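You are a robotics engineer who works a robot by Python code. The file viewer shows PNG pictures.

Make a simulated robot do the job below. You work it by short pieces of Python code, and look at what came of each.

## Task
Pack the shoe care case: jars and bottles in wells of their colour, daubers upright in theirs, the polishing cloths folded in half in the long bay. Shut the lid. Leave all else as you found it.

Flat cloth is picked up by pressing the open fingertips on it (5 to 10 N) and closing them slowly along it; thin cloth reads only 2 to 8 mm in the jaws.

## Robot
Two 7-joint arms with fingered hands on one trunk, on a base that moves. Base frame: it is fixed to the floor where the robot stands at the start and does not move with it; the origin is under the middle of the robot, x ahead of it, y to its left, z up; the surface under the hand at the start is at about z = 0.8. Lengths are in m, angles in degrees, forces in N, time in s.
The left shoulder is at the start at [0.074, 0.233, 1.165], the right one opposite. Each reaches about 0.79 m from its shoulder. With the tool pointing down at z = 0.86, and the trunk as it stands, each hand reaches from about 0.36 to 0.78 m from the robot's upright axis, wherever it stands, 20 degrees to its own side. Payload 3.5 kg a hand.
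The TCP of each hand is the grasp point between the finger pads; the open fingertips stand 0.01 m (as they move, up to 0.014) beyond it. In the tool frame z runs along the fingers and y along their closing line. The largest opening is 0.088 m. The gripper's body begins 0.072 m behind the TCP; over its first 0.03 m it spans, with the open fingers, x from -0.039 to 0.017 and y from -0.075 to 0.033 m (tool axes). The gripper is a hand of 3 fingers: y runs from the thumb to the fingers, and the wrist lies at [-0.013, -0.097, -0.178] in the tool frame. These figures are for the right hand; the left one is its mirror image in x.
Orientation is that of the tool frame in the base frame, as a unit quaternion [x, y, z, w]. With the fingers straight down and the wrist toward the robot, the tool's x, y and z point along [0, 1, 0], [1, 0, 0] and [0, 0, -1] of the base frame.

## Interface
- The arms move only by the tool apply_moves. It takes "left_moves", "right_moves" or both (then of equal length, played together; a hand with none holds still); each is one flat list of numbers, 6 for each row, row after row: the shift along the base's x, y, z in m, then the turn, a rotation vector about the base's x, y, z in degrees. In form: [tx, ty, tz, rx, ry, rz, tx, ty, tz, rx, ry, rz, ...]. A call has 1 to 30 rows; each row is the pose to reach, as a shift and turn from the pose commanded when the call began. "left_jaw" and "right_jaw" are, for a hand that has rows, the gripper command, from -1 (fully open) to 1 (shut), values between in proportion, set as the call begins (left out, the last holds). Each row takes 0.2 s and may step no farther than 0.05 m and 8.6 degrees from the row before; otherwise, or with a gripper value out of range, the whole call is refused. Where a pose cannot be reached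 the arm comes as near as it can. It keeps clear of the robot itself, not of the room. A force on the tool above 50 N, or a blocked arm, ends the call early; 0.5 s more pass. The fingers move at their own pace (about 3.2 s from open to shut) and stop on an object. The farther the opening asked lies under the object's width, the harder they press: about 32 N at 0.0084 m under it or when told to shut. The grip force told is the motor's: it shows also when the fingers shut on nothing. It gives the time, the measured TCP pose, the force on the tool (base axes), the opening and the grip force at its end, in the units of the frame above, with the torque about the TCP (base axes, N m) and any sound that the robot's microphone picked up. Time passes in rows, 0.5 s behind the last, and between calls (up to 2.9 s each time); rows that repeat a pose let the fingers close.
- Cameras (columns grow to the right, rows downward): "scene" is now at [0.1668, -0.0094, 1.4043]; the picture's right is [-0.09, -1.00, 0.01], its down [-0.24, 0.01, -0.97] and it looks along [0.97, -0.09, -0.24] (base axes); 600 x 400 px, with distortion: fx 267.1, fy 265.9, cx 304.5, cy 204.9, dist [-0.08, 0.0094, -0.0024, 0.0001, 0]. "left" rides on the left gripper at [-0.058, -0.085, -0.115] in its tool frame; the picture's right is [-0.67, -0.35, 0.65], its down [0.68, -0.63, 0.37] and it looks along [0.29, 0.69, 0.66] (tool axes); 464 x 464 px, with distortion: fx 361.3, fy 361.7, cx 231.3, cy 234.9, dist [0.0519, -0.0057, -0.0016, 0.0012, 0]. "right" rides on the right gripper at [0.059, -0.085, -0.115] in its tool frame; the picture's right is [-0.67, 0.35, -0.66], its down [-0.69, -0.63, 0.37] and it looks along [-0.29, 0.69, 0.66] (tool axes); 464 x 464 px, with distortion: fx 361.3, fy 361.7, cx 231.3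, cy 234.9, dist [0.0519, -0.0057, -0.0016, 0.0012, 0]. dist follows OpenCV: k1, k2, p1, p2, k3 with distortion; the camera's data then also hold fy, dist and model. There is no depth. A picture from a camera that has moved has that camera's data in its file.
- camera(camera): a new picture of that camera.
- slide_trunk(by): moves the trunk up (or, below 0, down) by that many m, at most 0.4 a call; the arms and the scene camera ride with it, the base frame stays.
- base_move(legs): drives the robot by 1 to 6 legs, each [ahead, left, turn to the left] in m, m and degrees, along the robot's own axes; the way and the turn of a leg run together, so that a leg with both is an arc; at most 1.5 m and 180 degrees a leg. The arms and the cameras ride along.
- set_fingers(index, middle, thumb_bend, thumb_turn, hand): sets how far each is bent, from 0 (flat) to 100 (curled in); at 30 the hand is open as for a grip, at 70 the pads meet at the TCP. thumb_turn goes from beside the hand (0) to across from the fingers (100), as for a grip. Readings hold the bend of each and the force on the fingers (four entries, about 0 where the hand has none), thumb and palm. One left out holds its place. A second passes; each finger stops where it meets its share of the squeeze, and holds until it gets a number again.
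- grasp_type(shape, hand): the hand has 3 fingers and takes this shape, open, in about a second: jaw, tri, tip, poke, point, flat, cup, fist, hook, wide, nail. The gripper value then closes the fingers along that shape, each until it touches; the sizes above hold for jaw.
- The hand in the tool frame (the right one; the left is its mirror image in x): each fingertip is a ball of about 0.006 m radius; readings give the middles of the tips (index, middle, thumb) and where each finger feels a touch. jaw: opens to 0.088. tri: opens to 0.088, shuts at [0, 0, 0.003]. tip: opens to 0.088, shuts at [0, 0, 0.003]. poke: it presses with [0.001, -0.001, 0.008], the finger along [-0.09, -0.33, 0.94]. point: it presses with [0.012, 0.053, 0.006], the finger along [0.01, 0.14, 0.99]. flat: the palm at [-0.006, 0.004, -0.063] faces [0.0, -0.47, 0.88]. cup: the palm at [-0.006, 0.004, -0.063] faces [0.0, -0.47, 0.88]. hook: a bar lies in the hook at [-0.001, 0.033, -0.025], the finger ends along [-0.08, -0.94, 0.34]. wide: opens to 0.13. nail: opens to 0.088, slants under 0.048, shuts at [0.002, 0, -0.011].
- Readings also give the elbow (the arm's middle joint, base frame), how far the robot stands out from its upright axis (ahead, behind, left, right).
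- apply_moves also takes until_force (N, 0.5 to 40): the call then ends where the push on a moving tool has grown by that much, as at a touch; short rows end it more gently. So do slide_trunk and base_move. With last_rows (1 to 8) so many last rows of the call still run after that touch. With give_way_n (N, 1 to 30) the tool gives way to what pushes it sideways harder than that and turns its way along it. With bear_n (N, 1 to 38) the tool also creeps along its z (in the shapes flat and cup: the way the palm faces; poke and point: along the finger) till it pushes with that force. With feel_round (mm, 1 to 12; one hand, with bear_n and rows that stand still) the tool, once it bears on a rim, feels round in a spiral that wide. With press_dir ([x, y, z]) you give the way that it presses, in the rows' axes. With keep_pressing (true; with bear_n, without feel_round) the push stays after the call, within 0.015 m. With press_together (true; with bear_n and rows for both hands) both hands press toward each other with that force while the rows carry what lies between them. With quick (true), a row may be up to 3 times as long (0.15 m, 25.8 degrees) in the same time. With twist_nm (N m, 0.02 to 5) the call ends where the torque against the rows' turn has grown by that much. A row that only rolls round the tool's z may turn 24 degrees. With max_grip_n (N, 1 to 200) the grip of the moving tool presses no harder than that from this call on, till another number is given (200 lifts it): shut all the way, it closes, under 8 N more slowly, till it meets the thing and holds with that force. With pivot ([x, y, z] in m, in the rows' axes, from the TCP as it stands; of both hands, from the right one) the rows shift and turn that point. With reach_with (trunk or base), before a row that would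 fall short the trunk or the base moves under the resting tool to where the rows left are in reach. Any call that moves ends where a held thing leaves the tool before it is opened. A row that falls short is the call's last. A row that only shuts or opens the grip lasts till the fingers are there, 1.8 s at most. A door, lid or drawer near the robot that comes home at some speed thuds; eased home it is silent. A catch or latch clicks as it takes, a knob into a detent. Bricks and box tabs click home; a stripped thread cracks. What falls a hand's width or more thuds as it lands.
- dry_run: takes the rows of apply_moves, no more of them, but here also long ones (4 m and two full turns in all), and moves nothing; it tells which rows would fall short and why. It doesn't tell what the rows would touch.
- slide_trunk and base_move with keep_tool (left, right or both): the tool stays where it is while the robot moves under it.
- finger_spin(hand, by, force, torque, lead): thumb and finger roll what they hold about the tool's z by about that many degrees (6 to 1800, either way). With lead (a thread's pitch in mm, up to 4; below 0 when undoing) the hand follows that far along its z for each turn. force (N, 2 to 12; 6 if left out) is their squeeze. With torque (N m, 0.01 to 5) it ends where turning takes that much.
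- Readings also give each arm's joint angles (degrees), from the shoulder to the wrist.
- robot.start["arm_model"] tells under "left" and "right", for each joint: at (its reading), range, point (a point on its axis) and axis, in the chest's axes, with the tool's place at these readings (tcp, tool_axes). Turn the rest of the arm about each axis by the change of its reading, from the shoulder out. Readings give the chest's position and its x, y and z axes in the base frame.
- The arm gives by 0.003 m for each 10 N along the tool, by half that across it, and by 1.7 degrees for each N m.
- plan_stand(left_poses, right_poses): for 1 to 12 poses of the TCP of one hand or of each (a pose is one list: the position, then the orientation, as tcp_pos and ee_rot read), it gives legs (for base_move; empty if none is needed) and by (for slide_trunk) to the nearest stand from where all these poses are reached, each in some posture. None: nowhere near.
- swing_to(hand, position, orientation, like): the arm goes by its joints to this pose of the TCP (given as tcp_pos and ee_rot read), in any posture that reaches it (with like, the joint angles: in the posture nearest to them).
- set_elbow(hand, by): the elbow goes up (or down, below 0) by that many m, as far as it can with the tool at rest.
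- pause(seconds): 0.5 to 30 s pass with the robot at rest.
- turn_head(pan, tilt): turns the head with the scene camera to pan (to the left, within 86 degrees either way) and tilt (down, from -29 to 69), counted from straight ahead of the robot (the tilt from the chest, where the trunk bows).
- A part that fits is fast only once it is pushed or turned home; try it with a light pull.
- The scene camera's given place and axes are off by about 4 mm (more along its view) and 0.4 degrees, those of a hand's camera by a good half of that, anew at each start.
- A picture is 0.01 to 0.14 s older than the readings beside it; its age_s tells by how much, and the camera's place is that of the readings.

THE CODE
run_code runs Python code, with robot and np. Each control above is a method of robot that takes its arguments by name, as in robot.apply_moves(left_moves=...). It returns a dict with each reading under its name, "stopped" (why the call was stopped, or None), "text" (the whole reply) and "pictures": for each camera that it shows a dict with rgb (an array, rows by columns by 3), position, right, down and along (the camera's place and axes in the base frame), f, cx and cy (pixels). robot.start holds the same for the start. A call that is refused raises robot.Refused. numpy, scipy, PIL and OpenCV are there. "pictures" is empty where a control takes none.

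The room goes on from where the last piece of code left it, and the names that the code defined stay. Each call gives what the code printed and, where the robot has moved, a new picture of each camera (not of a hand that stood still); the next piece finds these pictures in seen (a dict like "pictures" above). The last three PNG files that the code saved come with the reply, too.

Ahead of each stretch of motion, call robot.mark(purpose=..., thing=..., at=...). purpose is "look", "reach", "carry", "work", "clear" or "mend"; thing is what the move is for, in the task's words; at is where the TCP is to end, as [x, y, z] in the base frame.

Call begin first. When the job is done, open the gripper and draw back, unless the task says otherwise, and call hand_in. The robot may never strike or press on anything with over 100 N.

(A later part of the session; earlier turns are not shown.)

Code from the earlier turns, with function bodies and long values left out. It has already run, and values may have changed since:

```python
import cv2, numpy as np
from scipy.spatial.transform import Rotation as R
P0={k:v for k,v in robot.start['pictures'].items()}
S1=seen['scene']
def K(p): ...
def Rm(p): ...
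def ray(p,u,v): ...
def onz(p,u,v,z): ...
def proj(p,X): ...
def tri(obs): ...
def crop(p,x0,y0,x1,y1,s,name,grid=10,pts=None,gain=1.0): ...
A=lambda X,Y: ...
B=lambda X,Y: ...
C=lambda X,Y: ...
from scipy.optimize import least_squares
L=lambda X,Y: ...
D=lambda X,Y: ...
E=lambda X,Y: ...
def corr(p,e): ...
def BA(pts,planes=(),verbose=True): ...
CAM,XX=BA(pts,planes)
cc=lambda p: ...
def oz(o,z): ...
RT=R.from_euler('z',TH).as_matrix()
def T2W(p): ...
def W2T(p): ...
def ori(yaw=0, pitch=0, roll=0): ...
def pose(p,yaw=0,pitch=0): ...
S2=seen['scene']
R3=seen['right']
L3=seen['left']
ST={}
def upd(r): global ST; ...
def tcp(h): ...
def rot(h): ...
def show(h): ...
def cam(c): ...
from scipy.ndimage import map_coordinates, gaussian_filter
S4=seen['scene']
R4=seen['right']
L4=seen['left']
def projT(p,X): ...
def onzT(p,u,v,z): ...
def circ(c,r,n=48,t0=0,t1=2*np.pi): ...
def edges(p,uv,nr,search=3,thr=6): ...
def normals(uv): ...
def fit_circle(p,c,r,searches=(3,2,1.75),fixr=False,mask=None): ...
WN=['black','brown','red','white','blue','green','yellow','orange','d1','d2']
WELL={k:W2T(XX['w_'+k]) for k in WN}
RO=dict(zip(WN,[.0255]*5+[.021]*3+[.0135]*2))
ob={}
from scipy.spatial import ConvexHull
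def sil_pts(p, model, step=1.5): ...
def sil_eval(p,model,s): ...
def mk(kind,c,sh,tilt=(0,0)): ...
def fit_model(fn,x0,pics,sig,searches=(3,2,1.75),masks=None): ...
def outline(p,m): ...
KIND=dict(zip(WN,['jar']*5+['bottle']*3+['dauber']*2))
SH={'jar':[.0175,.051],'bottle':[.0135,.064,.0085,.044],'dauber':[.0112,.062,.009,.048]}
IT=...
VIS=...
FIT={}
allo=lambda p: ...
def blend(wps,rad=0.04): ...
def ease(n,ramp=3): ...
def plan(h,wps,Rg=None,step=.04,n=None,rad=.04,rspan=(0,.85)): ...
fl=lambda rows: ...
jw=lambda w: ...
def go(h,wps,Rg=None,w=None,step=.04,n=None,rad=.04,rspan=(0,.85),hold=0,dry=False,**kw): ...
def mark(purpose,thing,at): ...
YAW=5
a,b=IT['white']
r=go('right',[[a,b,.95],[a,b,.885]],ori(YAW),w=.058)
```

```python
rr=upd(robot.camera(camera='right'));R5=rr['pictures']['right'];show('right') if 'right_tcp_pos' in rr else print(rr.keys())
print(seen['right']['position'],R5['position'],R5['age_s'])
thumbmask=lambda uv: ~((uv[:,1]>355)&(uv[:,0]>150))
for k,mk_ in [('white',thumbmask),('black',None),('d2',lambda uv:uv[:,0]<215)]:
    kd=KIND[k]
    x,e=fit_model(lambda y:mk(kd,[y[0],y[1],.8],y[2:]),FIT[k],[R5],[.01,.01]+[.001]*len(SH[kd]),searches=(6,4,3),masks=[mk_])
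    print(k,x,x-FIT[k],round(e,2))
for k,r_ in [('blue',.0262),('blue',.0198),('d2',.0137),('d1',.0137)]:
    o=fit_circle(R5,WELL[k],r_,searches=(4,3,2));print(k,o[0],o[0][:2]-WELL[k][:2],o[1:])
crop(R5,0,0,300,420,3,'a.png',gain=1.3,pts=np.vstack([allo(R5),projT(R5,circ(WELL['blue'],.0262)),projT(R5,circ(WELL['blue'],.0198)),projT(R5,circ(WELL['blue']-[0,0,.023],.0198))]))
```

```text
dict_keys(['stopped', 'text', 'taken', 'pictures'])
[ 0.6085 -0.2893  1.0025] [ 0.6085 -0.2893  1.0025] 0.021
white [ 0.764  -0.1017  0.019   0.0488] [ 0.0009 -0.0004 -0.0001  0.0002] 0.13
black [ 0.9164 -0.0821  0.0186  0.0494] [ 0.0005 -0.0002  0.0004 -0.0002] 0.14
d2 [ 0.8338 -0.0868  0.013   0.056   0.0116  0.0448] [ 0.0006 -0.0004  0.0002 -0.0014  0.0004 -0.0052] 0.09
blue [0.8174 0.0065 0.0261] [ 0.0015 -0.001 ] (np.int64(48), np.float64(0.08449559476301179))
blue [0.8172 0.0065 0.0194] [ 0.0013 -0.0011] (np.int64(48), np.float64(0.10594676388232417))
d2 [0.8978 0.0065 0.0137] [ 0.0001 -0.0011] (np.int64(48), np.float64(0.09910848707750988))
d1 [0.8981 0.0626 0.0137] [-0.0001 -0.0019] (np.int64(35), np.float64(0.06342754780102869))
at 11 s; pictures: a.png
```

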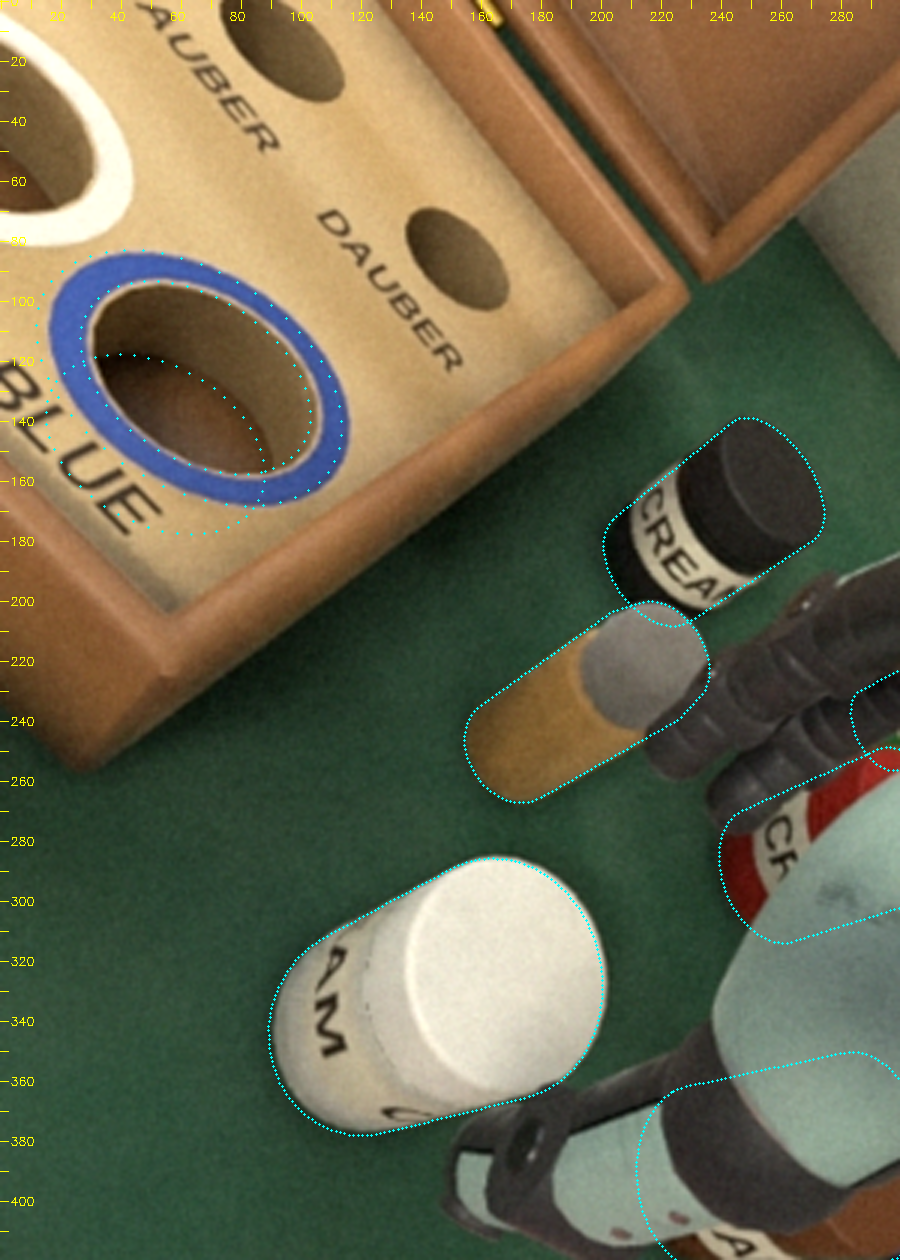

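```python
def upd(r):
    global ST
    if 'right_tcp_pos' in r: ST=r
    if r.get('stopped'): print('STOPPED:',r['stopped'])
    for k,p in r.get('pictures',{}).items(): p['cam']=k
    return r
upd(r)
def grip(h,w,n=1,**kw):
    r=upd(robot.apply_moves(**{h+'_moves':[0.]*6*n,h+'_jaw':jw(w)},**kw));show(h);print(r[h+'_fingertips']);return r
IT['white']=np.array([.764,-.1017]);IT['black']=np.array([.9164,-.0821]);IT['d2']=np.array([.8338,-.0868])
GOFF=np.array([-.0022,.0005,0])   # where a round thing sits in the right tool frame
def tcp_for(c,Rg,off=GOFF): return np.array(c)-RT.T@Rg@off
g=tcp_for([*IT['white'],.843],ori(YAW))
r=go('right',[g],ori(YAW),step=.02)
r=grip('right',0,max_grip_n=12)
print(r['text'])
```

```text
right T [ 0.7636 -0.1     0.8433] rv [-0.3 -0.1  4.7] F [-1.2 -1.3  0.3] w 0.0605 g 0.1 ff [0.0, 0.0, 0.0, 0.1, 0.1, 0.0] q [79.2, 114.3, -80.3, 118.0, -125.8, 48.0, -134.3] elb [ 0.4483 -0.2778  1.131 ] t 12.2
right T [ 0.7635 -0.0999  0.8436] rv [-0.3 -0.1  4.7] F [-1.2 -1.2  0.3] w 0.0296 g 8.9 ff [5.7, 3.1, 0.0, 0.0, 8.7, 0.0] q [79.2, 114.3, -80.3, 118.0, -125.8, 48.1, -134.4] elb [ 0.4483 -0.2778  1.131 ] t 14.3
[[0.0057, 0.0192, 0.0034], [-0.0085, 0.0197, 0.0034], [-0.001, -0.0249, 0.0031]]
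clock: 14.3
left_tcp_pos: [0.6195, 0.2018, 1.0183]
left_ee_rot: [0.708, 0.706, 0.001, -0.003]
left_ft_force: [1.3, 0.3, -0.8]
left_mean force: [1.34, 0.32, -0.76]
left_ft_torque: [-0.12, -0.16, -0.02]
left_gripper_width: 0.0877
left_grip_force: 0.1
left_shape: jaw
left_bend: [30.0, 30.0, 30.0, 97.0]
left_finger forces: [0.0, 0.0, 0.1, 0.1, 0.0, 0.0]
left_fingertips: [[-0.0048, 0.0487, 0.0018], [0.0086, 0.0499, 0.0029], [0.0, -0.05, 0.0011]]
left_joint angles: [134.9, 69.7, -80.9, 132.9, 120.3, -102.8, 125.6]
left_elbow: [0.496, 0.501, 1.213]
right_tcp_pos: [0.677, -0.3669, 0.8436]
right_ee_rot: [0.8, 0.6, -0.002, 0.002]
right_ft_force: [-1.6, -0.7, 0.3]
right_mean force: [-1.66, -0.75, 0.4]
right_ft_torque: [-0.11, -0.01, 0.09]
right_gripper_width: 0.0296
right_grip_force: 8.9
right_shape: jaw
right_bend: [59.0, 58.0, 55.0, 100.0]
right_finger forces: [5.7, 3.1, 0.0, 0.0, 8.7, 0.0]
right_fingertips: [[0.0057, 0.0192, 0.0034], [-0.0085, 0.0197, 0.0034], [-0.001, -0.0249, 0.0031]]
right_touch: [[0.0046, 0.0148, 0.0042], [-0.0079, 0.0149, 0.0045], [-0.0006, -0.0211, 0.0026]]
right_joint angles: [79.2, 114.3, -80.3, 118.0, -125.8, 48.1, -134.4]
right_elbow: [0.319, -0.42, 1.131]
right joints allow a turn about the tool's z of: [350.0, -20.0]
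trunk travel left (down, up): [-0.124, 0.33]
robot x, y, heading: [0.185, 0.1031, -0.3]
stands out: [0.54, 0.26, 0.46, 0.59]
chest position: [0.2424, 0.1018, 1.0376]
chest axes: [[0.9582, -0.0001, -0.286], [0.0004, 1.0, 0.001], [0.286, -0.0011, 0.9582]]
head pan, tilt: [-35.0, 27.0]
at 14 s; pictures: scene, right
```

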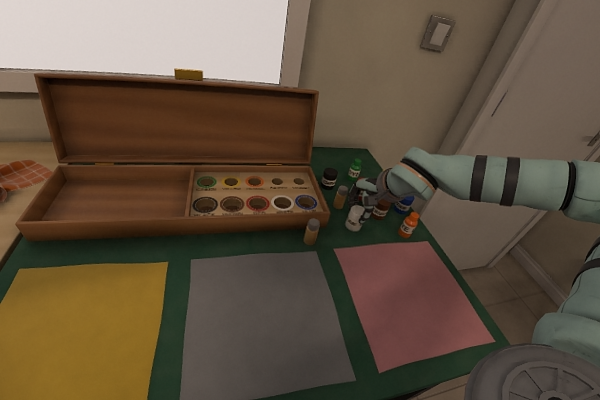

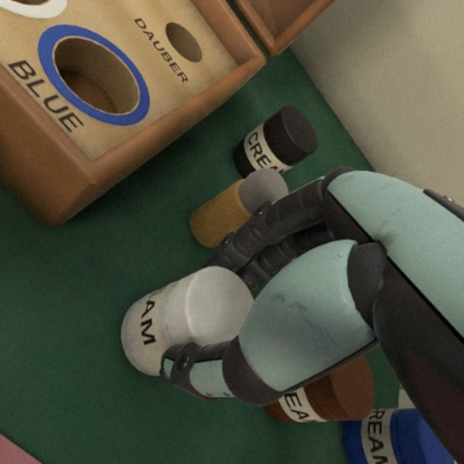

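```python
R6=seen['right'];R6['cam']='right'
def polymask(*polys):
    ps=[np.array(q,np.float32) for q in polys]
    return lambda uv:np.array([all(cv2.pointPolygonTest(q,(float(u),float(v)),False)<0 for q in ps) for u,v in uv])
MJ=polymask([(155,340),(225,335),(246,300),(300,235),(464,235),(464,464),(155,464)])
x,e=fit_model(lambda y:mk('jar',y[:3],y[5:7],y[3:5]),[.762,-.1017,.8,0,0,.0188,.049],[R6],[.01,.01,.0002,.05,.05,.0005,.0005],searches=(6,4,3,2),masks=[MJ])
print(x,e,np.degrees(x[3:5]))
print('in tool',rot('right').T@RT@(x[:3]-tcp('right')))
crop(R6,100,220,290,410,5,'a.png',gain=1.3,pts=outline(R6,mk('jar',x[:3],x[5:7],x[3:5])))
for k,r_ in [('blue',.0262),('blue',.0195),('d2',.0137)]:
    o=fit_circle(R6,WELL[k]+[.001,-.001,0],r_,searches=(4,3,2));print(k,o[0],o[0][:2]-WELL[k][:2],o[1:])
```

```text
[ 0.7606 -0.1012  0.8     0.0096 -0.0233  0.0192  0.0492] 0.1076452011559763 [ 0.5488 -1.336 ]
in tool [-0.0008 -0.003   0.0436]
blue [0.8165 0.0061 0.026 ] [ 0.0006 -0.0014] (np.int64(48), np.float64(0.07832060340661702))
blue [0.817  0.0057 0.02  ] [ 0.0011 -0.0018] (np.int64(47), np.float64(0.2754092574392044))
d2 [0.8964 0.006  0.0136] [-0.0014 -0.0017] (np.int64(48), np.float64(0.07520712377714649))
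at 14 s; pictures: a.png
```

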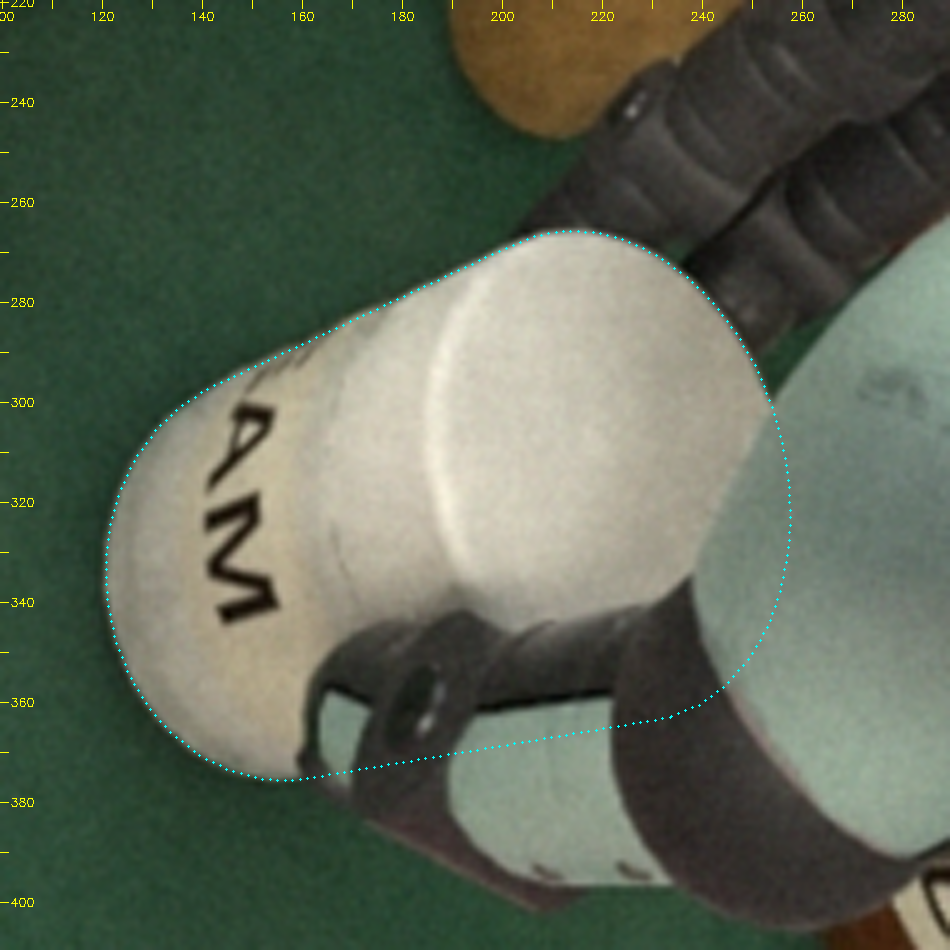

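```python
HOLD=rot('right').T@RT@(x[:3]-tcp('right'))
for k in WN: WELL[k][2]=.8304
for i,k in enumerate(WN):
    WELL[k][:2]=[.8168 if i<5 else .8978,.0066+.0568*(4-i%5)]
def carry(k,zs=.922,gap=.004,yaw=None,**kw):
    Rg=ori(YAW if yaw is None else yaw);p=tcp('right')
    g=tcp_for(WELL[k]+[0,0,gap],Rg,HOLD)
    zs=max(zs,g[2]+.03)
    mark('carry',kw.pop('thing'),g-[0,0,.023+gap])
    return go('right',[[p[0],p[1],zs+.01],[g[0],g[1],zs+.01],g],Rg,rad=[.03,.03],step=.035,**kw)
r=carry('white',thing='white jar')
print(r['right_fingertips'])
```

```text
right T [0.8197 0.0651 0.877 ] rv [ 0.2 -0.1  4.7] F [-0.8 -0.9  0.5] w 0.0289 g 12.4 ff [7.6, 4.9, 0.1, 0.0, 12.2, 0.0] q [91.9, 85.9, -74.6, 107.1, -138.0, 76.8, -133.5] elb [ 0.565  -0.1966  1.09  ] t 17.2
[[0.0049, 0.0181, 0.0028], [-0.009, 0.0186, 0.0035], [-0.001, -0.0249, 0.0031]]
at 17 s; pictures: scene, right
```

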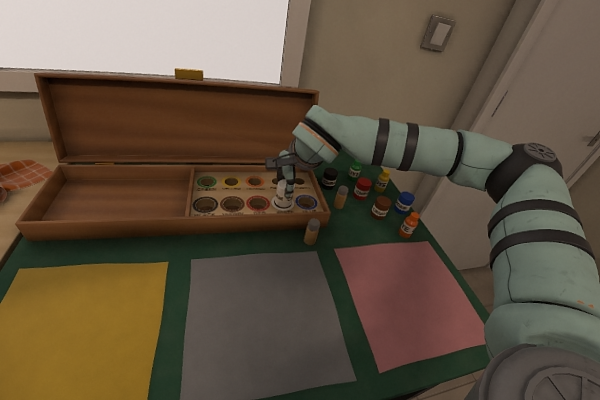

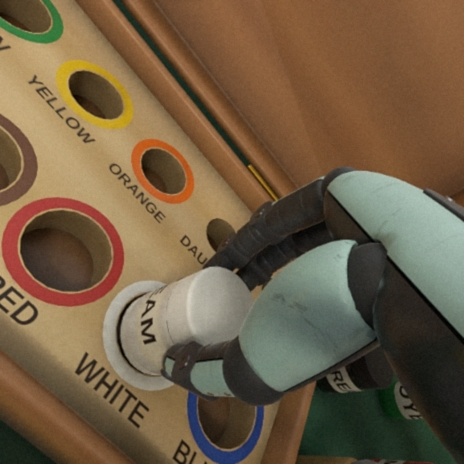

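```python
RING={k:(.0261,.0195) for k in WN[:5]};RING.update({k:(.0221,.0156) for k in WN[5:8]});RING.update({k:(.0136,) for k in WN[8:]})
HANDR=[(112,300),(135,280),(200,258),(262,200),(330,165),(464,190),(464,464),(380,360),(290,405),(215,410),(150,385),(118,360)]
def plate_fix(p,names,maskpoly=HANDR,rotsig=.002,searches=(5,3,2),draw=None):
    mk_=polymask(maskpoly) if maskpoly else (lambda uv:np.ones(len(uv),bool))
    C=[(k,r_) for k in names for r_ in RING[k]]
    base=np.vstack([circ(WELL[k],r_,60) for k,r_ in C]);c0=W2T(p['position'])
    tf=lambda y,X=base:(X-c0)@R.from_rotvec(y[3:]).as_matrix().T+c0+y[:3]
    y=np.zeros(6)
    for s in searches:
        uv=projT(p,tf(y));nr=np.vstack([normals(uv[i*60:i*60+60]) for i in range(len(C))])
        e,ok=edges(p,uv,nr,s,thr=10);ok&=mk_(uv)
        so=least_squares(lambda y:np.r_[((projT(p,tf(y))-e)*nr).sum(1)[ok],y[:3]/.003,y[3:]/rotsig*3],y,loss='cauchy',f_scale=.4,x_scale=.001);y=so.x
    return y,(lambda X:tf(y,np.array(X))),np.median(abs(so.fun)),ok.sum(),projT(p,tf(y))[ok]
R7=seen['right'];R7['cam']='right';S7=seen['scene'];S7['cam']='scene'
for rs in (.0001,.002,.02):
    y,tf,e,n,uv=plate_fix(R7,['red','orange','yellow','blue','white','green','brown'],rotsig=rs);print(y,e,n,tf(WELL['white']))
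c=tcp('right')+RT.T@rot('right')@HOLD
x,e=fit_model(lambda y:mk('jar',y[:3],y[5:7],y[3:5]),[*c,0,0,.019,.049],[R7],[.01,.01,.0001,.05,.05,.0005,.0005],searches=(4,3,2),masks=[MJ])
print(c,x,e,np.degrees(x[3:5]))
crop(R7,0,180,290,464,4,'a.png',gain=1.3,pts=np.vstack([uv,outline(R7,mk('jar',x[:3],x[5:7],x[3:5]))]))
crop(S7,240,160,330,225,14,'b.png',gain=1.6,pts=outline(S7,mk('jar',x[:3],x[5:7],x[3:5])))
```

```text
[ 0.0015  0.0009 -0.0008  0.     -0.     -0.    ] 0.33448259570908495 489 [0.8183 0.0643 0.8296]
[ 0.0004  0.0012 -0.003  -0.     -0.0101 -0.002 ] 0.3159203909371442 518 [0.8187 0.0645 0.8283]
[ 0.0006  0.002  -0.0029 -0.0023 -0.0094 -0.0038] 0.3008909025625335 519 [0.8187 0.0647 0.8284]
[0.8169 0.0642 0.8334] [ 0.8168  0.0652  0.8334  0.0398 -0.0146  0.019   0.0494] 0.10612203709974151 [ 2.2784 -0.8352]
at 17 s; pictures: a.png, b.png
```

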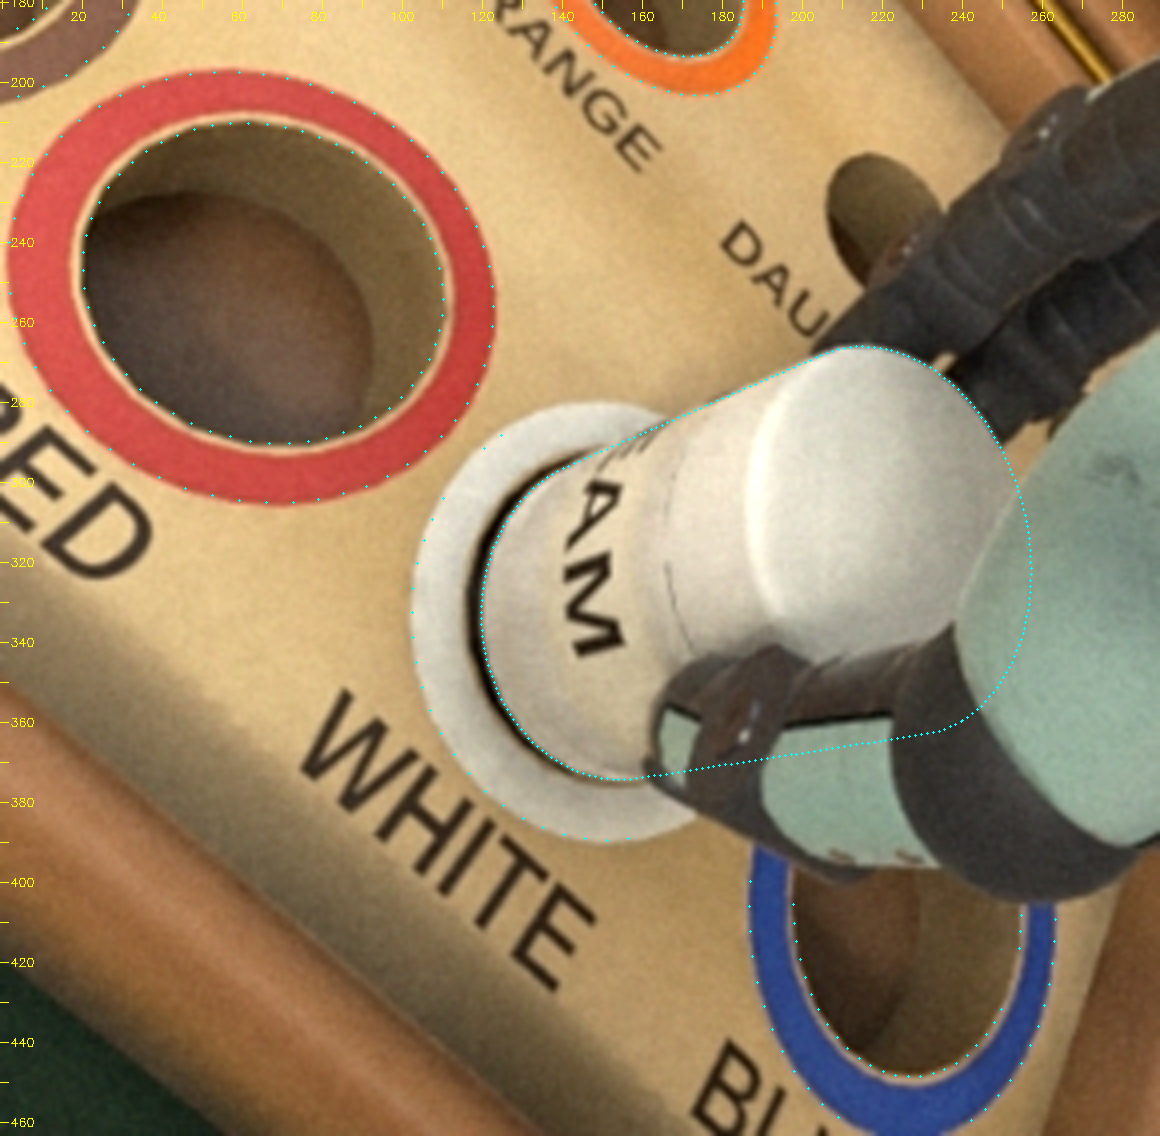

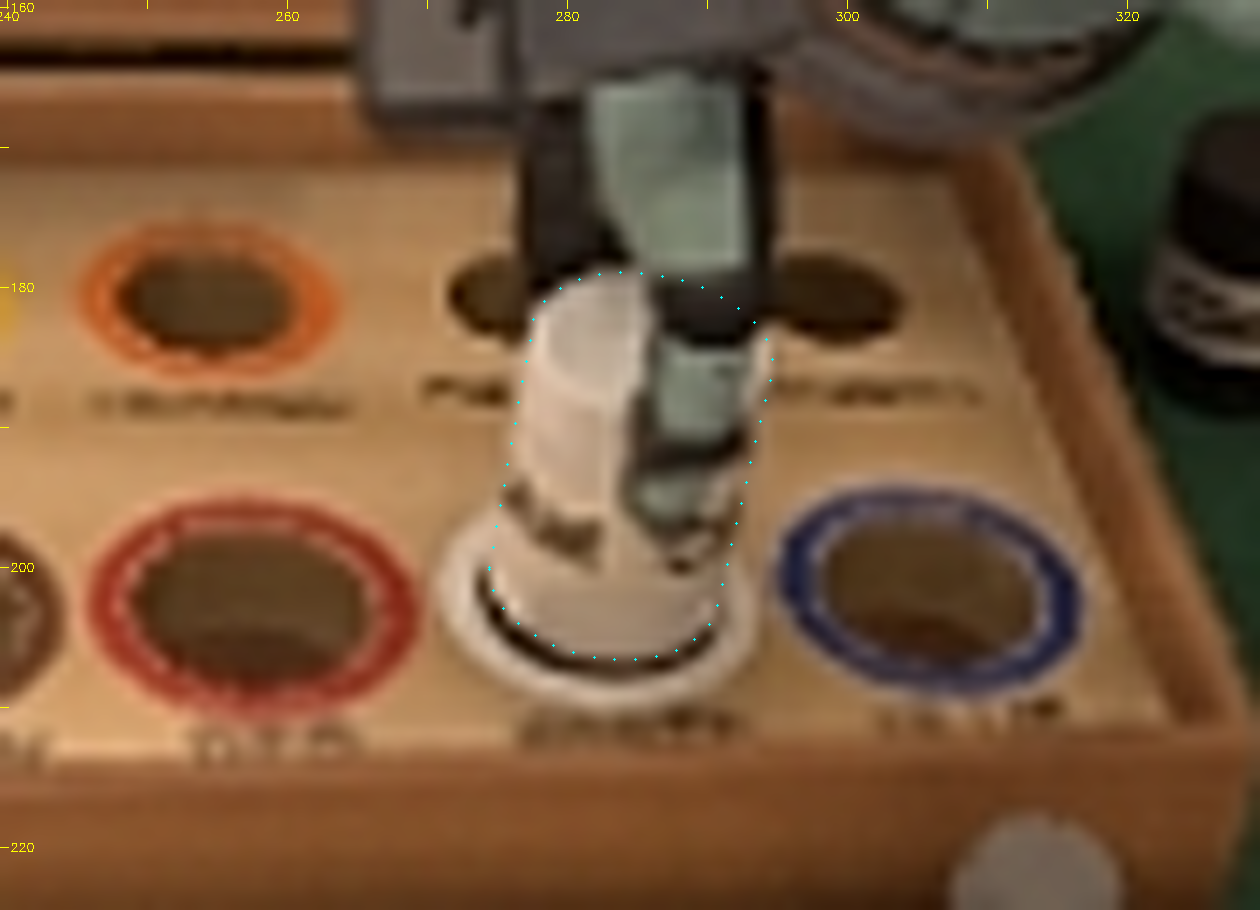

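```python
import time
HANDOPEN=[(120,440),(130,405),(170,370),(212,335),(232,290),(225,260),(208,250),(222,215),(262,195),(330,160),(464,185),(464,464),(375,360),(290,408),(200,450),(135,464)]
PICS=[('R0',P0['right'],polymask(HANDOPEN),['white','red','brown','d1','d2']),('R3',R3,polymask(HANDOPEN),['white','d1']),('R4',R4,polymask(HANDOPEN),['d1']),
('R5',R5,polymask([(145,370),(225,340),(235,290),(208,250),(222,215),(262,195),(330,160),(464,185),(464,464),(145,464)]),['white','black','d2']),('R6',R6,polymask(HANDR),['black','d2']),('R7',R7,polymask(HANDR),[]),
('S1',S1,None,['white','red','brown','d1']),('S4',S4,None,['white','red','brown','d1','d2','black'])]
INM=['white','red','brown','d1','d2','black']
def lattice(q):
    a0,b0,yw,z,pt,gp=q;c,s=np.cos(yw),np.sin(yw);o={}
    for i,k in enumerate(WN):
        da=gp*(i>=5);db=pt*(4-i%5);o[k]=np.array([a0+c*da-s*db,b0+s*da+c*db,z])
    return o
def rings(rq): return {k:(rq[0],rq[1]) if i<5 else (rq[2],rq[3]) if i<8 else (rq[4],) for i,k in enumerate(WN)}
x0=np.r_[CAM['right'],CAM['scene'],.8168,.0066,0,.8304,.0568,.081, .0261,.0195,.0221,.0156,.0136, .8, .019,.049,.013,.0565,.0115,.047, np.ravel([IT[k] for k in INM]),np.zeros(6*len(PICS))]
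pri=np.r_[np.zeros(12),x0[12:]]
sg=np.r_[[.0035]*3,.002,.002,.0025,[.0055]*3,.003,.003,.005,[.01]*6,[.002]*5,.005,[.002]*6,[.01]*12,np.tile([.0015]*3+[.0005]*3,len(PICS))]
def unpack(x):
    e={'right':x[:6],'scene':x[6:12]};W=lattice(x[12:18]);RG=rings(x[18:23]);zt=x[23]
    sh={'jar':x[24:26],'dauber':x[26:30]};M={k:mk(KIND[k],[*x[30+2*i:32+2*i],zt],sh[KIND[k]]) for i,k in enumerate(INM)}
    ps=[corr(corr(p,e[p['cam']]),x[42+6*n:48+6*n]) for n,(nm,p,_,_) in enumerate(PICS)]
    return W,RG,M,ps
CAM['none']=np.zeros(6)
x=x0.copy();t0=time.time()
for s in (3,2):
    W,RG,M,ps=unpack(x);dat=[]
    for (nm,p,mk_,its),q in zip(PICS,ps):
        q['cam']='none'
        C=[(k,j) for k in WN for j in range(len(RG[k])) if not(nm[0]=='S' and j==1) and not(nm[0]=='S' and k in('white','yellow','orange'))]
        uv=projT(q,np.vstack([circ(W[k],RG[k][j],32) for k,j in C]));nr=np.vstack([normals(uv[i*32:i*32+32]) for i in range(len(C))])
        e,ok=edges(p,uv,nr,s if nm in('R5','R6','R7') else 2,thr=10)
        if mk_: ok&=mk_(uv)
        d2=[]
        for k in its:
            sp=sil_pts(q,M[k],3);u=sil_eval(q,M[k],sp);e2,ok2=edges(p,u,sp[:,4:6],s)
            if mk_: ok2&=mk_(u)
            d2.append((k,sp[ok2],e2[ok2]))
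        dat.append((C,nr,e,ok,d2))
    def f(x):
        W,RG,M,ps=unpack(x);r=[]
        for (C,nr,e,ok,d2),q in zip(dat,ps):
            q['cam']='none'
            r.append(((projT(q,np.vstack([circ(W[k],RG[k][j],32) for k,j in C]))-e)*nr).sum(1)[ok])
            r+=[((sil_eval(q,M[k],sp)-e2)*sp[:,4:6]).sum(1) for k,sp,e2 in d2 if len(sp)]
        r=np.concatenate(r);r=np.sign(r)*np.sqrt(np.log1p((r/.4)**2))*.4/1.0
        return np.r_[r,(x-pri)/sg]
    so=least_squares(f,x,x_scale=sg,max_nfev=12);x=so.x
print(time.time()-t0,np.median(abs(so.fun)))
print('right',np.degrees(x[:3]),x[3:6],'scene',np.degrees(x[6:9]),x[9:12]);print('lat',x[12:18],'rings',x[18:23],'zt',x[23],'sh',x[24:30]);print(dict(zip(INM,x[30:42].reshape(-1,2))))
for n,P in enumerate(PICS): print(P[0],np.degrees(x[42+6*n:45+6*n]),x[45+6*n:48+6*n])
XBA=x
```

```text
17.351020336151123 0.1389560215944111
right [ 0.1036  0.0211 -0.0227] [ 0.0006 -0.0017  0.0002] scene [-0.2555  0.2864  0.0427] [0.0017 0.0026 0.0061]
lat [0.8179 0.0071 0.0015 0.8298 0.057  0.0819] rings [0.0265 0.0197 0.0224 0.0157 0.0138] zt 0.8018160862797038 sh [0.019  0.0492 0.013  0.0574 0.0111 0.0469]
{'white': array([ 0.7627, -0.1022]), 'red': array([ 0.8693, -0.1632]), 'brown': array([ 0.7912, -0.1835]), 'd1': array([0.7217, 0.0174]), 'd2': array([ 0.8328, -0.0871]), 'black': array([ 0.9159, -0.0824])}
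R0 [-0.0008 -0.0054 -0.011 ] [-0.      0.0001 -0.0001]
R3 [-0.0026  0.0664  0.009 ] [ 0.0002 -0.0001  0.0001]
R4 [ 0.0012 -0.0106  0.0217] [-0.0001 -0.0001  0.    ]
R5 [ 0.0143 -0.0116 -0.0214] [ 0.      0.0001 -0.0002]
R6 [ 0.0128 -0.0007  0.0121] [ 0. -0.  0.]
R7 [-0.006  -0.0343 -0.0144] [-0.0001  0.      0.0001]
S1 [-0.0335 -0.0113 -0.0032] [-0.      0.0001 -0.    ]
S4 [0.0145 0.0326 0.0064] [ 0.0001 -0.      0.0001]
at 17 s; pictures: none, as the robot has not moved
```

```python
CAM['right']=XBA[:6].copy();CAM['scene']=XBA[6:12].copy();WELL=lattice(XBA[12:18]);RING=rings(XBA[18:23]);ZT=XBA[23]
for i,k in enumerate(INM): IT[k]=XBA[30+2*i:32+2*i].copy()
SH['jar']=list(XBA[24:26]);SH['dauber']=list(XBA[26:30])
x6,e=fit_model(lambda y:mk('jar',y[:3],SH['jar'],y[3:5]),[.7606,-.1012,ZT,0,0],[R6],[.01,.01,.0001,.05,.05],searches=(4,3,2),masks=[MJ]);print(x6,np.degrees(x6[3:]),e)
HZ=.8436-ZT
def held(p,kind,off,mask,extra=()):
    c=tcp('right')+RT.T@rot('right')@off
    x,e=fit_model(lambda y:mk(kind,y[:3],SH[kind],y[3:5]),[*c,0,0],[p]+list(extra),[.01,.01,.00005,.05,.05],searches=(7,5,3,2),masks=[mask]+[None]*len(extra))
    return x,e
x,e=held(R7,'jar',np.array([-.001,-.003,HZ]),MJ);print(x,np.degrees(x[3:]),e)
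y,tf,e,n,uv=plate_fix(R7,['red','orange','yellow','blue','white','green','brown'],rotsig=.001);print(y,e,n,tf(WELL['white']),WELL['white'])
print('err',tf(WELL['white'])-x[:3])
```

```text
[ 0.7587 -0.1011  0.8032  0.0047 -0.0246] [ 0.2666 -1.4116] 0.10487162250419924
[0.8155 0.0648 0.8352 0.0445 0.002 ] [2.5504 0.1119] 0.1166095077182844
[ 0.     -0.0001  0.0002  0.     -0.0001 -0.0001] 0.15193140982742204 520 [0.8178 0.064  0.83  ] [0.8178 0.0641 0.8298]
err [ 0.0024 -0.0008 -0.0052]
at 17 s; pictures: none, as the robot has not moved
```

```python
def rob(r,c=.4): return np.sign(r)*np.sqrt(np.log1p((r/c)**2))*c
def fit_model(fn,x0,pics,sig,searches=(3,2,1.75),masks=None):
    x=np.array(x0,float);x0=x.copy()
    for s in searches:
        dat=[]
        for n,p in enumerate(pics):
            m=fn(x);sp=sil_pts(p,m);uv=sil_eval(p,m,sp);e,ok=edges(p,uv,sp[:,4:6],s)
            if masks and masks[n] is not None: ok&=masks[n](uv)
            dat.append((p,sp[ok],e[ok]))
        def f(y):
            m=fn(y);return np.r_[rob(np.concatenate([((sil_eval(p,m,sp)-e)*sp[:,4:6]).sum(1) for p,sp,e in dat if len(sp)]),.4 if s<4 else 1.),(y-x0)/np.array(sig)]
        so=least_squares(f,x,x_scale=.001);x=so.x
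    return x,np.median(abs(so.fun))
def mk(kind,c,sh,tilt=(0,0)):
    if kind=='jar':
        r,h,rc,fb,ft=sh;parts=[[(0,r-fb),(fb*.3,r-fb*.3),(fb,r),(h-ft,rc),(h-ft*.3,rc-ft*.3),(h,rc-ft)]]
    elif kind=='bottle':
        r,h,rc,hs,fb=sh;parts=[[(0,r-fb),(fb*.3,r-fb*.3),(fb,r),(hs,r),(hs+.005,rc)],[(hs,rc),(h-.0007,rc),(h,rc-.0007)]]
    else:
        r,h,rc,hs,fb=sh;parts=[[(0,r-fb),(fb*.3,r-fb*.3),(fb,r),(hs,r),(h-.003,rc+.001),(h,rc-.002)]]
    M=R.from_rotvec([tilt[0],tilt[1],0]).as_matrix()
    return [np.vstack([circ([0,0,z],r,48) for z,r in pt])@M.T+np.array(c) for pt in parts]
for zt in (.800,.801):
    x,e=fit_model(lambda y:mk('jar',[y[0],y[1],zt],y[2:]),[*IT['white'],.019,.051,.019,.002,.001],[R5,R3,P0['right'],S4,S1],[.01,.01]+[.003]*5,masks=[PICS[3][2],PICS[1][2],None,None,None]);print(zt,x,e)
    if zt==.8: SH['jar']=list(x[2:]);xw=x
ZT=.8
x6,e=fit_model(lambda y:mk('jar',y[:3],SH['jar'],y[3:5]),[.7606,-.1012,ZT,0,0],[R6],[.01,.01,.00005,.05,.05],searches=(4,3,2),masks=[MJ]);print(x6,np.degrees(x6[3:]),e)
HZ=.8436-ZT
x,e=held(R7,'jar',np.array([-.001,-.003,HZ]),MJ);print(x,np.degrees(x[3:]),e)
print('err',tf(WELL['white'])-x[:3])
x2,e=held(R7,'jar',np.array([-.001,-.003,HZ]),MJ,[S7]);print(x2,np.degrees(x2[3:]),e)
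crop(R5,80,270,220,400,7,'a.png',gain=1.3,pts=outline(R5,mk('jar',[xw[0],xw[1],.8],SH['jar'])))
crop(R7,90,250,270,400,6,'b.png',gain=1.3,pts=outline(R7,mk('jar',x[:3],SH['jar'],x[3:])))
```

```text
0.8 [ 0.7631 -0.1023  0.0192  0.0513  0.0191  0.002   0.0011] 0.12965276587218386
0.801 [ 0.763  -0.1023  0.0192  0.0504  0.0191  0.001   0.0013] 0.12686815532630602
[ 0.7593 -0.1015  0.8     0.0168  0.0052] [0.9622 0.2955] 0.11522298129781515
[0.8157 0.0647 0.8334 0.0467 0.0062] [2.6747 0.3537] 0.12464865052266799
err [ 0.0022 -0.0007 -0.0034]
[0.8157 0.0647 0.8334 0.0465 0.0061] [2.6615 0.3506] 0.13137296574502166
at 17 s; pictures: a.png, b.png
```

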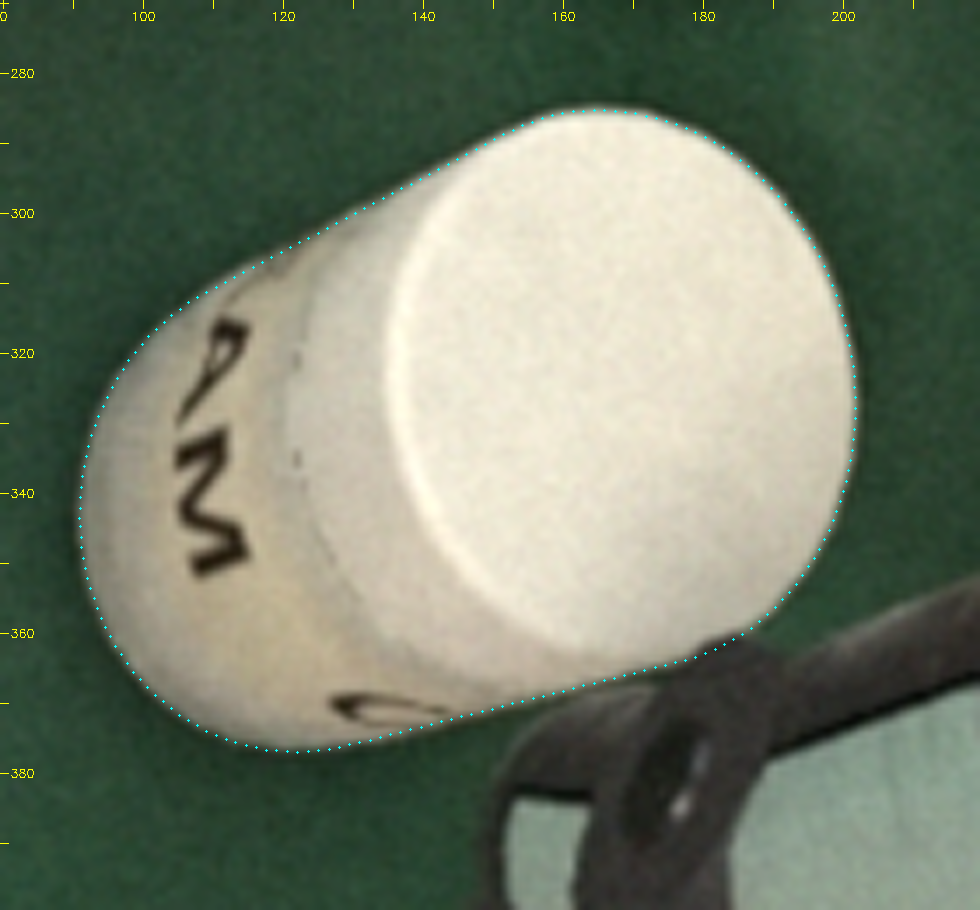

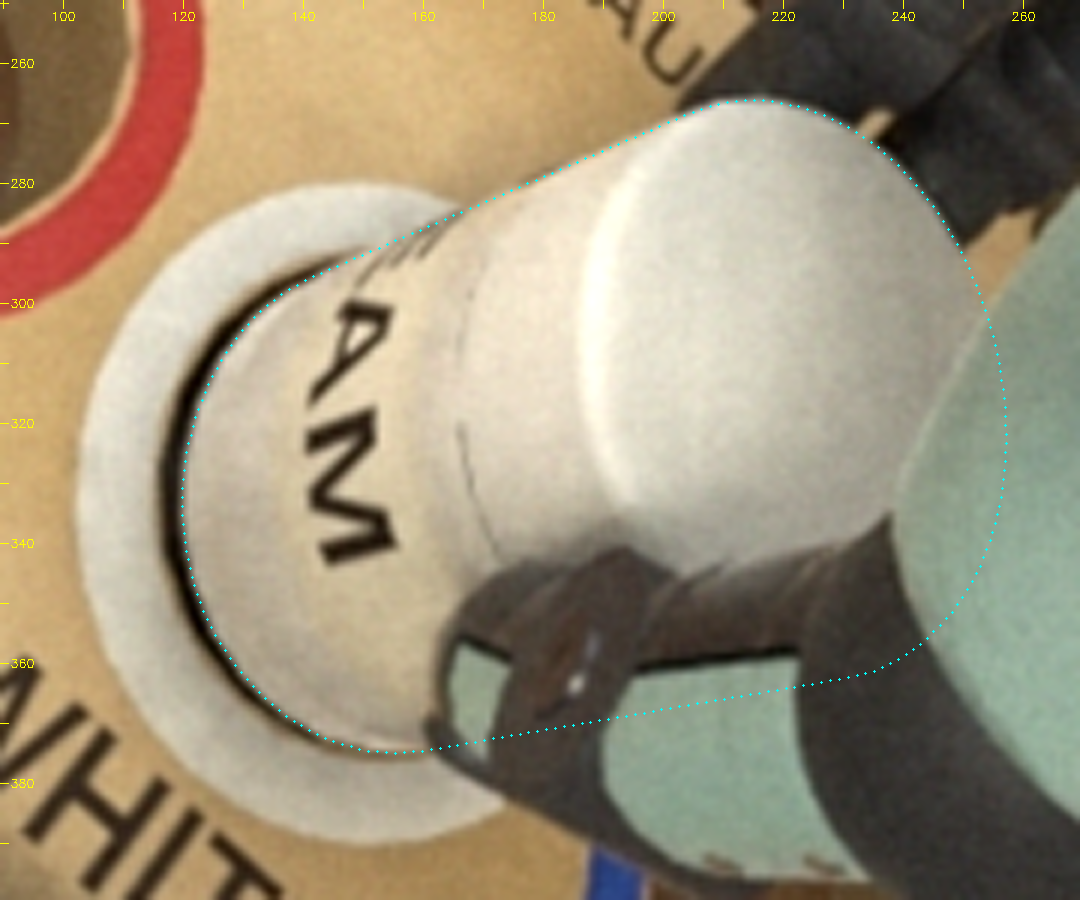

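```python
def insert(x,w,zend=.804,gain=.9,f=7,n=5):
    # x: foot position and tilt of the held thing; w: well centre
    p0=tcp('right');foot=x[:3];rv=-gain*np.array([x[3],x[4],0]);M=R.from_rotvec(rv).as_matrix()
    rows=[]
    z1=max(min(foot[2],w[2]+.0025),w[2]+.001)
    for z in [z1,z1-.001]+list(np.linspace(z1-.001,zend,n+1)[1:]):
        ft=np.array([w[0],w[1],z]);p=ft+M@(p0-foot)
        rows.append(np.r_[RT@(p-p0),np.degrees(RT@rv)])
    r=upd(robot.apply_moves(right_moves=fl(rows),until_force=f));show('right');print('foot z',tcp('right')[2]-(p0-foot)[2]);return r
r=insert(x,tf(WELL['white']))
print(r['right_fingertips'])
```

```text
right T [0.8218 0.0666 0.8509] rv [-2.2 -0.4  4.7] F [-0.4  1.2  5.7] w 0.0289 g 11.9 ff [8.1, 5.3, 0.0, 0.0, 12.5, 0.0] q [90.2, 83.3, -76.4, 106.3, -142.4, 76.8, -131.5] elb [ 0.5729 -0.1893  1.0799] t 19.1
foot z 0.8072887028681381
[[0.0049, 0.0181, 0.0028], [-0.009, 0.0186, 0.0035], [0.0004, -0.0257, 0.0015]]
at 19 s; pictures: scene, right
```

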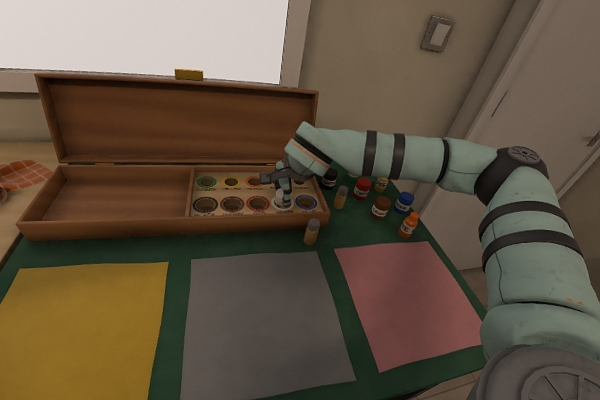

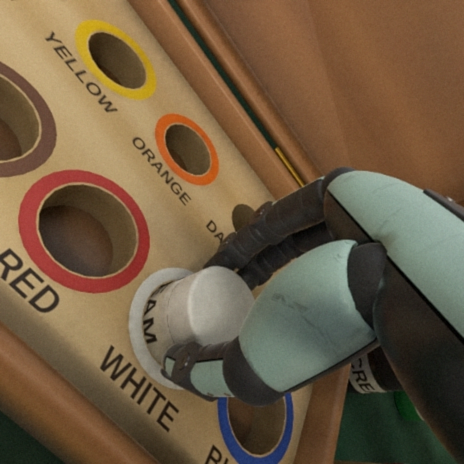

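```python
LAG={'right':np.array([0,0,.804-.8073]),'left':np.zeros(3)}
SH['bottle']=[.015,.063,.0103,.0425,.0015];SH['dauber']=[.013,.059,.011,.048,.001]
MO=polymask(HANDOPEN);M5=PICS[3][2];MH=polymask(HANDR)
MS4=polymask([(345,100),(364,100),(364,178),(345,178)])
V={'black':[(R5,M5),(R6,MH),(S4,None),(S1,None)],'brown':[(P0['right'],MO),(S4,None),(S1,None),(S7,None)],'red':[(P0['right'],MO),(R4,MO),(S4,None),(S1,None),(S7,None)],
'blue':[(R5,M5),(R6,MH),(S4,None),(S7,None),(S1,None)],'green':[(P0['right'],MO),(R4,MO),(S1,None),(S2,None)],'yellow':[(R4,MO),(S4,None),(S1,None),(S2,None)],
'orange':[(P0['right'],MO),(S4,None),(S7,None),(S1,None)],'d1':[(P0['right'],MO),(R3,MO),(R4,MO),(S4,None),(S1,None)],'d2':[(R5,M5),(R6,MH),(S4,None),(S1,None)]}
for k,v in V.items():
    kd=KIND[k]
    x,e=fit_model(lambda y:mk(kd,[y[0],y[1],ZT],y[2:]),[*IT[k],*SH[kd]],[a for a,b in v],[.01,.01]+[.0004 if kd=='jar' else .001]*5,masks=[b for a,b in v],searches=(3,2))
    print(k,x,x[:2]-IT[k],round(e,2));IT[k]=x[:2].copy();FIT[k]=x
for k in ['brown','red','blue','black','green','yellow','orange']:
    print(k,end=': ');go('right',[[*tcp('right')[:2],.92],[*IT[k],.92],[*IT[k],.843]],ori(YAW),dry=True)
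```

```text
black [ 0.9168 -0.0825  0.0192  0.0512  0.0188  0.002   0.0012] [ 0.0009 -0.0001] 0.17
brown [ 0.7919 -0.1837  0.0192  0.0512  0.0189  0.002   0.0012] [ 0.0007 -0.0002] 0.15
red [ 0.8698 -0.1636  0.0191  0.0513  0.0193  0.002   0.0011] [ 0.0005 -0.0004] 0.16
blue [ 0.8081 -0.2634  0.0191  0.0512  0.0188  0.002   0.0012] [-0.0002 -0.0002] 0.18
green [ 0.9545 -0.1741  0.0152  0.0634  0.0104  0.0426  0.0015] [ 0.0036 -0.0011] 0.27
yellow [ 0.8999 -0.2405  0.0147  0.0641  0.0102  0.0429  0.0017] [ 0.0012 -0.0011] 0.19
orange [ 0.7241 -0.2284  0.0152  0.0637  0.0103  0.0428  0.0013] [ 0.0002 -0.0009] 0.16
d1 [0.7216 0.0173 0.013  0.0602 0.011  0.048  0.0023] [-0.0001 -0.    ] 0.18
d2 [ 0.834  -0.0874  0.0131  0.06    0.0108  0.0477  0.0007] [ 0.0012 -0.0003] 0.12
brown: every row is in reach
right fingertips at the last pose, as now bent (base frame): [[0.691, -0.456, 0.837], [0.689, -0.47, 0.836], [0.649, -0.449, 0.838]]
red: every row is in reach
right fingertips at the last pose, as now bent (base frame): [[0.771, -0.465, 0.837], [0.769, -0.479, 0.836], [0.729, -0.458, 0.838]]
blue: right hand would fall short: row 10, 11, 12, 13, 14, 15 (row 10: joint 7 at its end (1 is at the shoulder); short by 0.012 m and 0.0 degrees; another posture of the arm reaches the last pose; with reach_with the robot looks for a place from which the rows are in reach)
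right fingertips at the last pose, as now bent (base frame): [[0.678, -0.536, 0.837], [0.675, -0.55, 0.836], [0.635, -0.529, 0.838]]
black: every row is in reach
right fingertips at the last pose, as now bent (base frame): [[0.844, -0.406, 0.837], [0.841, -0.42, 0.836], [0.802, -0.399, 0.838]]
green: right hand would fall short: row 9, 10, 11, 12, 13 (row 9: joint 7 at its end (1 is at the shoulder); short by 0.041 m and 1.0 degrees; another posture of the arm reaches the last pose; with reach_with the robot looks for a place from which the rows are in reach)
right fingertips at the last pose, as now bent (base frame): [[0.847, -0.505, 0.837], [0.844, -0.519, 0.836], [0.804, -0.498, 0.838]]
yellow: right hand would fall short: row 9, 10, 11, 12, 13, 14 (row 9: joint 7 at its end (1 is at the shoulder); short by 0.028 m and 0.0 degrees; another posture of the arm reaches the last pose; with reach_with the robot looks for a place from which the rows are in reach)
right fingertips at the last pose, as now bent (base frame): [[0.772, -0.548, 0.837], [0.769, -0.561, 0.836], [0.729, -0.541, 0.838]]
orange: right hand would fall short: row 11 (row 11: joint 7 at its end (1 is at the shoulder); short by 0.007 m and 0.0 degrees; another posture of the arm reaches the last pose; with reach_with the robot looks for a place from which the rows are in reach)
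right fingertips at the last pose, as now bent (base frame): [[0.612, -0.473, 0.837], [0.609, -0.487, 0.836], [0.569, -0.467, 0.838]]
at 19 s; pictures: scene
```

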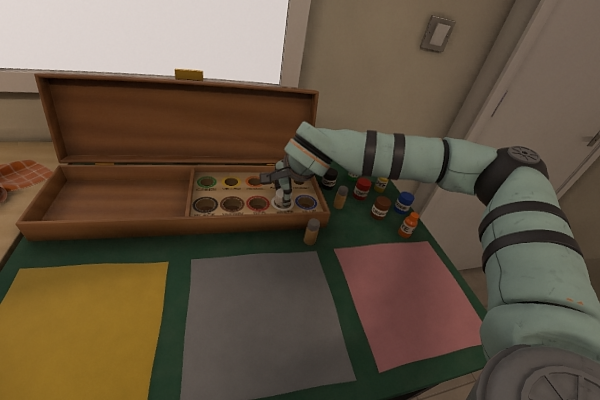

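```python
def plan(h,wps,Rg=None,step=.04,n=None,rad=.04,rspan=(0,.85)):
    p0=tcp(h)+LAG[h];Rs=rot(h);P=blend([p0]+list(wps),rad)
    s=np.r_[0,np.cumsum(np.linalg.norm(np.diff(P,axis=0),axis=1))]
    rv=np.zeros(3) if Rg is None else R.from_matrix(Rg@Rs.T).as_rotvec()
    fr=lambda u:np.clip((u-rspan[0])/(rspan[1]-rspan[0]),0,1)
    if n is None:
        for n in range(1,31):
            u=ease(n);du=np.diff(np.r_[0,u]).max()
            if du*s[-1]<=step and np.diff(np.r_[0,fr(u)]).max()*np.degrees(np.linalg.norm(rv))<=7: break
    u=ease(n)
    Q=np.stack([np.interp(u*s[-1],s,P[:,i]) for i in range(3)],1)
    return np.c_[(Q-p0)@RT.T,np.degrees(fr(u)[:,None]*rv)]
def go(h,wps,Rg=None,w=None,step=.04,n=None,rad=.04,rspan=(0,.85),hold=0,dry=False,**kw):
    rows=plan(h,wps,Rg,step,n,rad,rspan)
    if hold: rows=np.vstack([rows]+[rows[-1:]]*hold)
    a={h+'_moves':fl(rows)}
    if dry: return robot.dry_run(**a)['text'].split('\n')[0][:150]
    if w is not None: a[h+'_jaw']=jw(w)
    r=upd(robot.apply_moves(**a,**kw));LAG[h]=np.zeros(3);show(h);return r
for k in ['blue','green','yellow','orange']:
    for yw in (-25,-15,-5,15,30):
        print(k,yw,go('right',[[*tcp('right')[:2],.92],[*IT[k],.92],[*IT[k],.85]],ori(yw),dry=True))
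```

```text
blue -25 every row is in reach
blue -15 every row is in reach
blue -5 every row is in reach
blue 15 right hand would fall short: row 9, 10, 11, 12, 13, 14, 15 (row 9: joint 7 at its end (1 is at the shoulder); short by 0.027 m and 1.0 degrees; anothe
blue 30 right hand would fall short: row 7, 8, 9, 10, 11, 12, 13, 14, 15 (row 7: joint 7 at its end (1 is at the shoulder); short by 0.006 m and 0.0 degrees; 
green -25 every row is in reach
green -15 every row is in reach
green -5 right hand would fall short: row 10, 11, 12, 13 (row 10: joint 7 at its end (1 is at the shoulder); short by 0.02 m and 0.0 degrees; another posture o
green 15 right hand would fall short: row 7, 8, 9, 10, 11, 12, 13 (row 7: joint 7 at its end (1 is at the shoulder); short by 0.006 m and 0.0 degrees; another 
green 30 right hand would fall short: row 6, 7, 8, 9, 10, 11, 12, 13 (row 6: joint 7 at its end (1 is at the shoulder); short by 0.007 m and 1.0 degrees; anoth
yellow -25 every row is in reach
yellow -15 every row is in reach
yellow -5 right hand would fall short: row 10, 11, 12, 13, 14 (row 10: joint 7 at its end (1 is at the shoulder); short by 0.007 m and 0.0 degrees; another post
yellow 15 right hand would fall short: row 8, 9, 10, 11, 12, 13, 14 (row 8: joint 7 at its end (1 is at the shoulder); short by 0.028 m and 1.0 degrees; another
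yellow 30 right hand would fall short: row 7, 8, 9, 10, 11, 12, 13, 14 (row 7: joint 7 at its end (1 is at the shoulder); short by 0.037 m and 3.0 degrees; anot
orange -25 every row is in reach
orange -15 every row is in reach
orange -5 every row is in reach
orange 15 right hand would fall short: row 9, 10, 11, 12, 13, 14 (row 9: joint 7 at its end (1 is at the shoulder); short by 0.008 m and 0.0 degrees; another po
orange 30 right hand would fall short: row 8, 9, 10, 11, 12, 13, 14 (row 8: joint 7 at its end (1 is at the shoulder); short by 0.034 m and 2.0 degrees; another
at 19 s; pictures: scene
```

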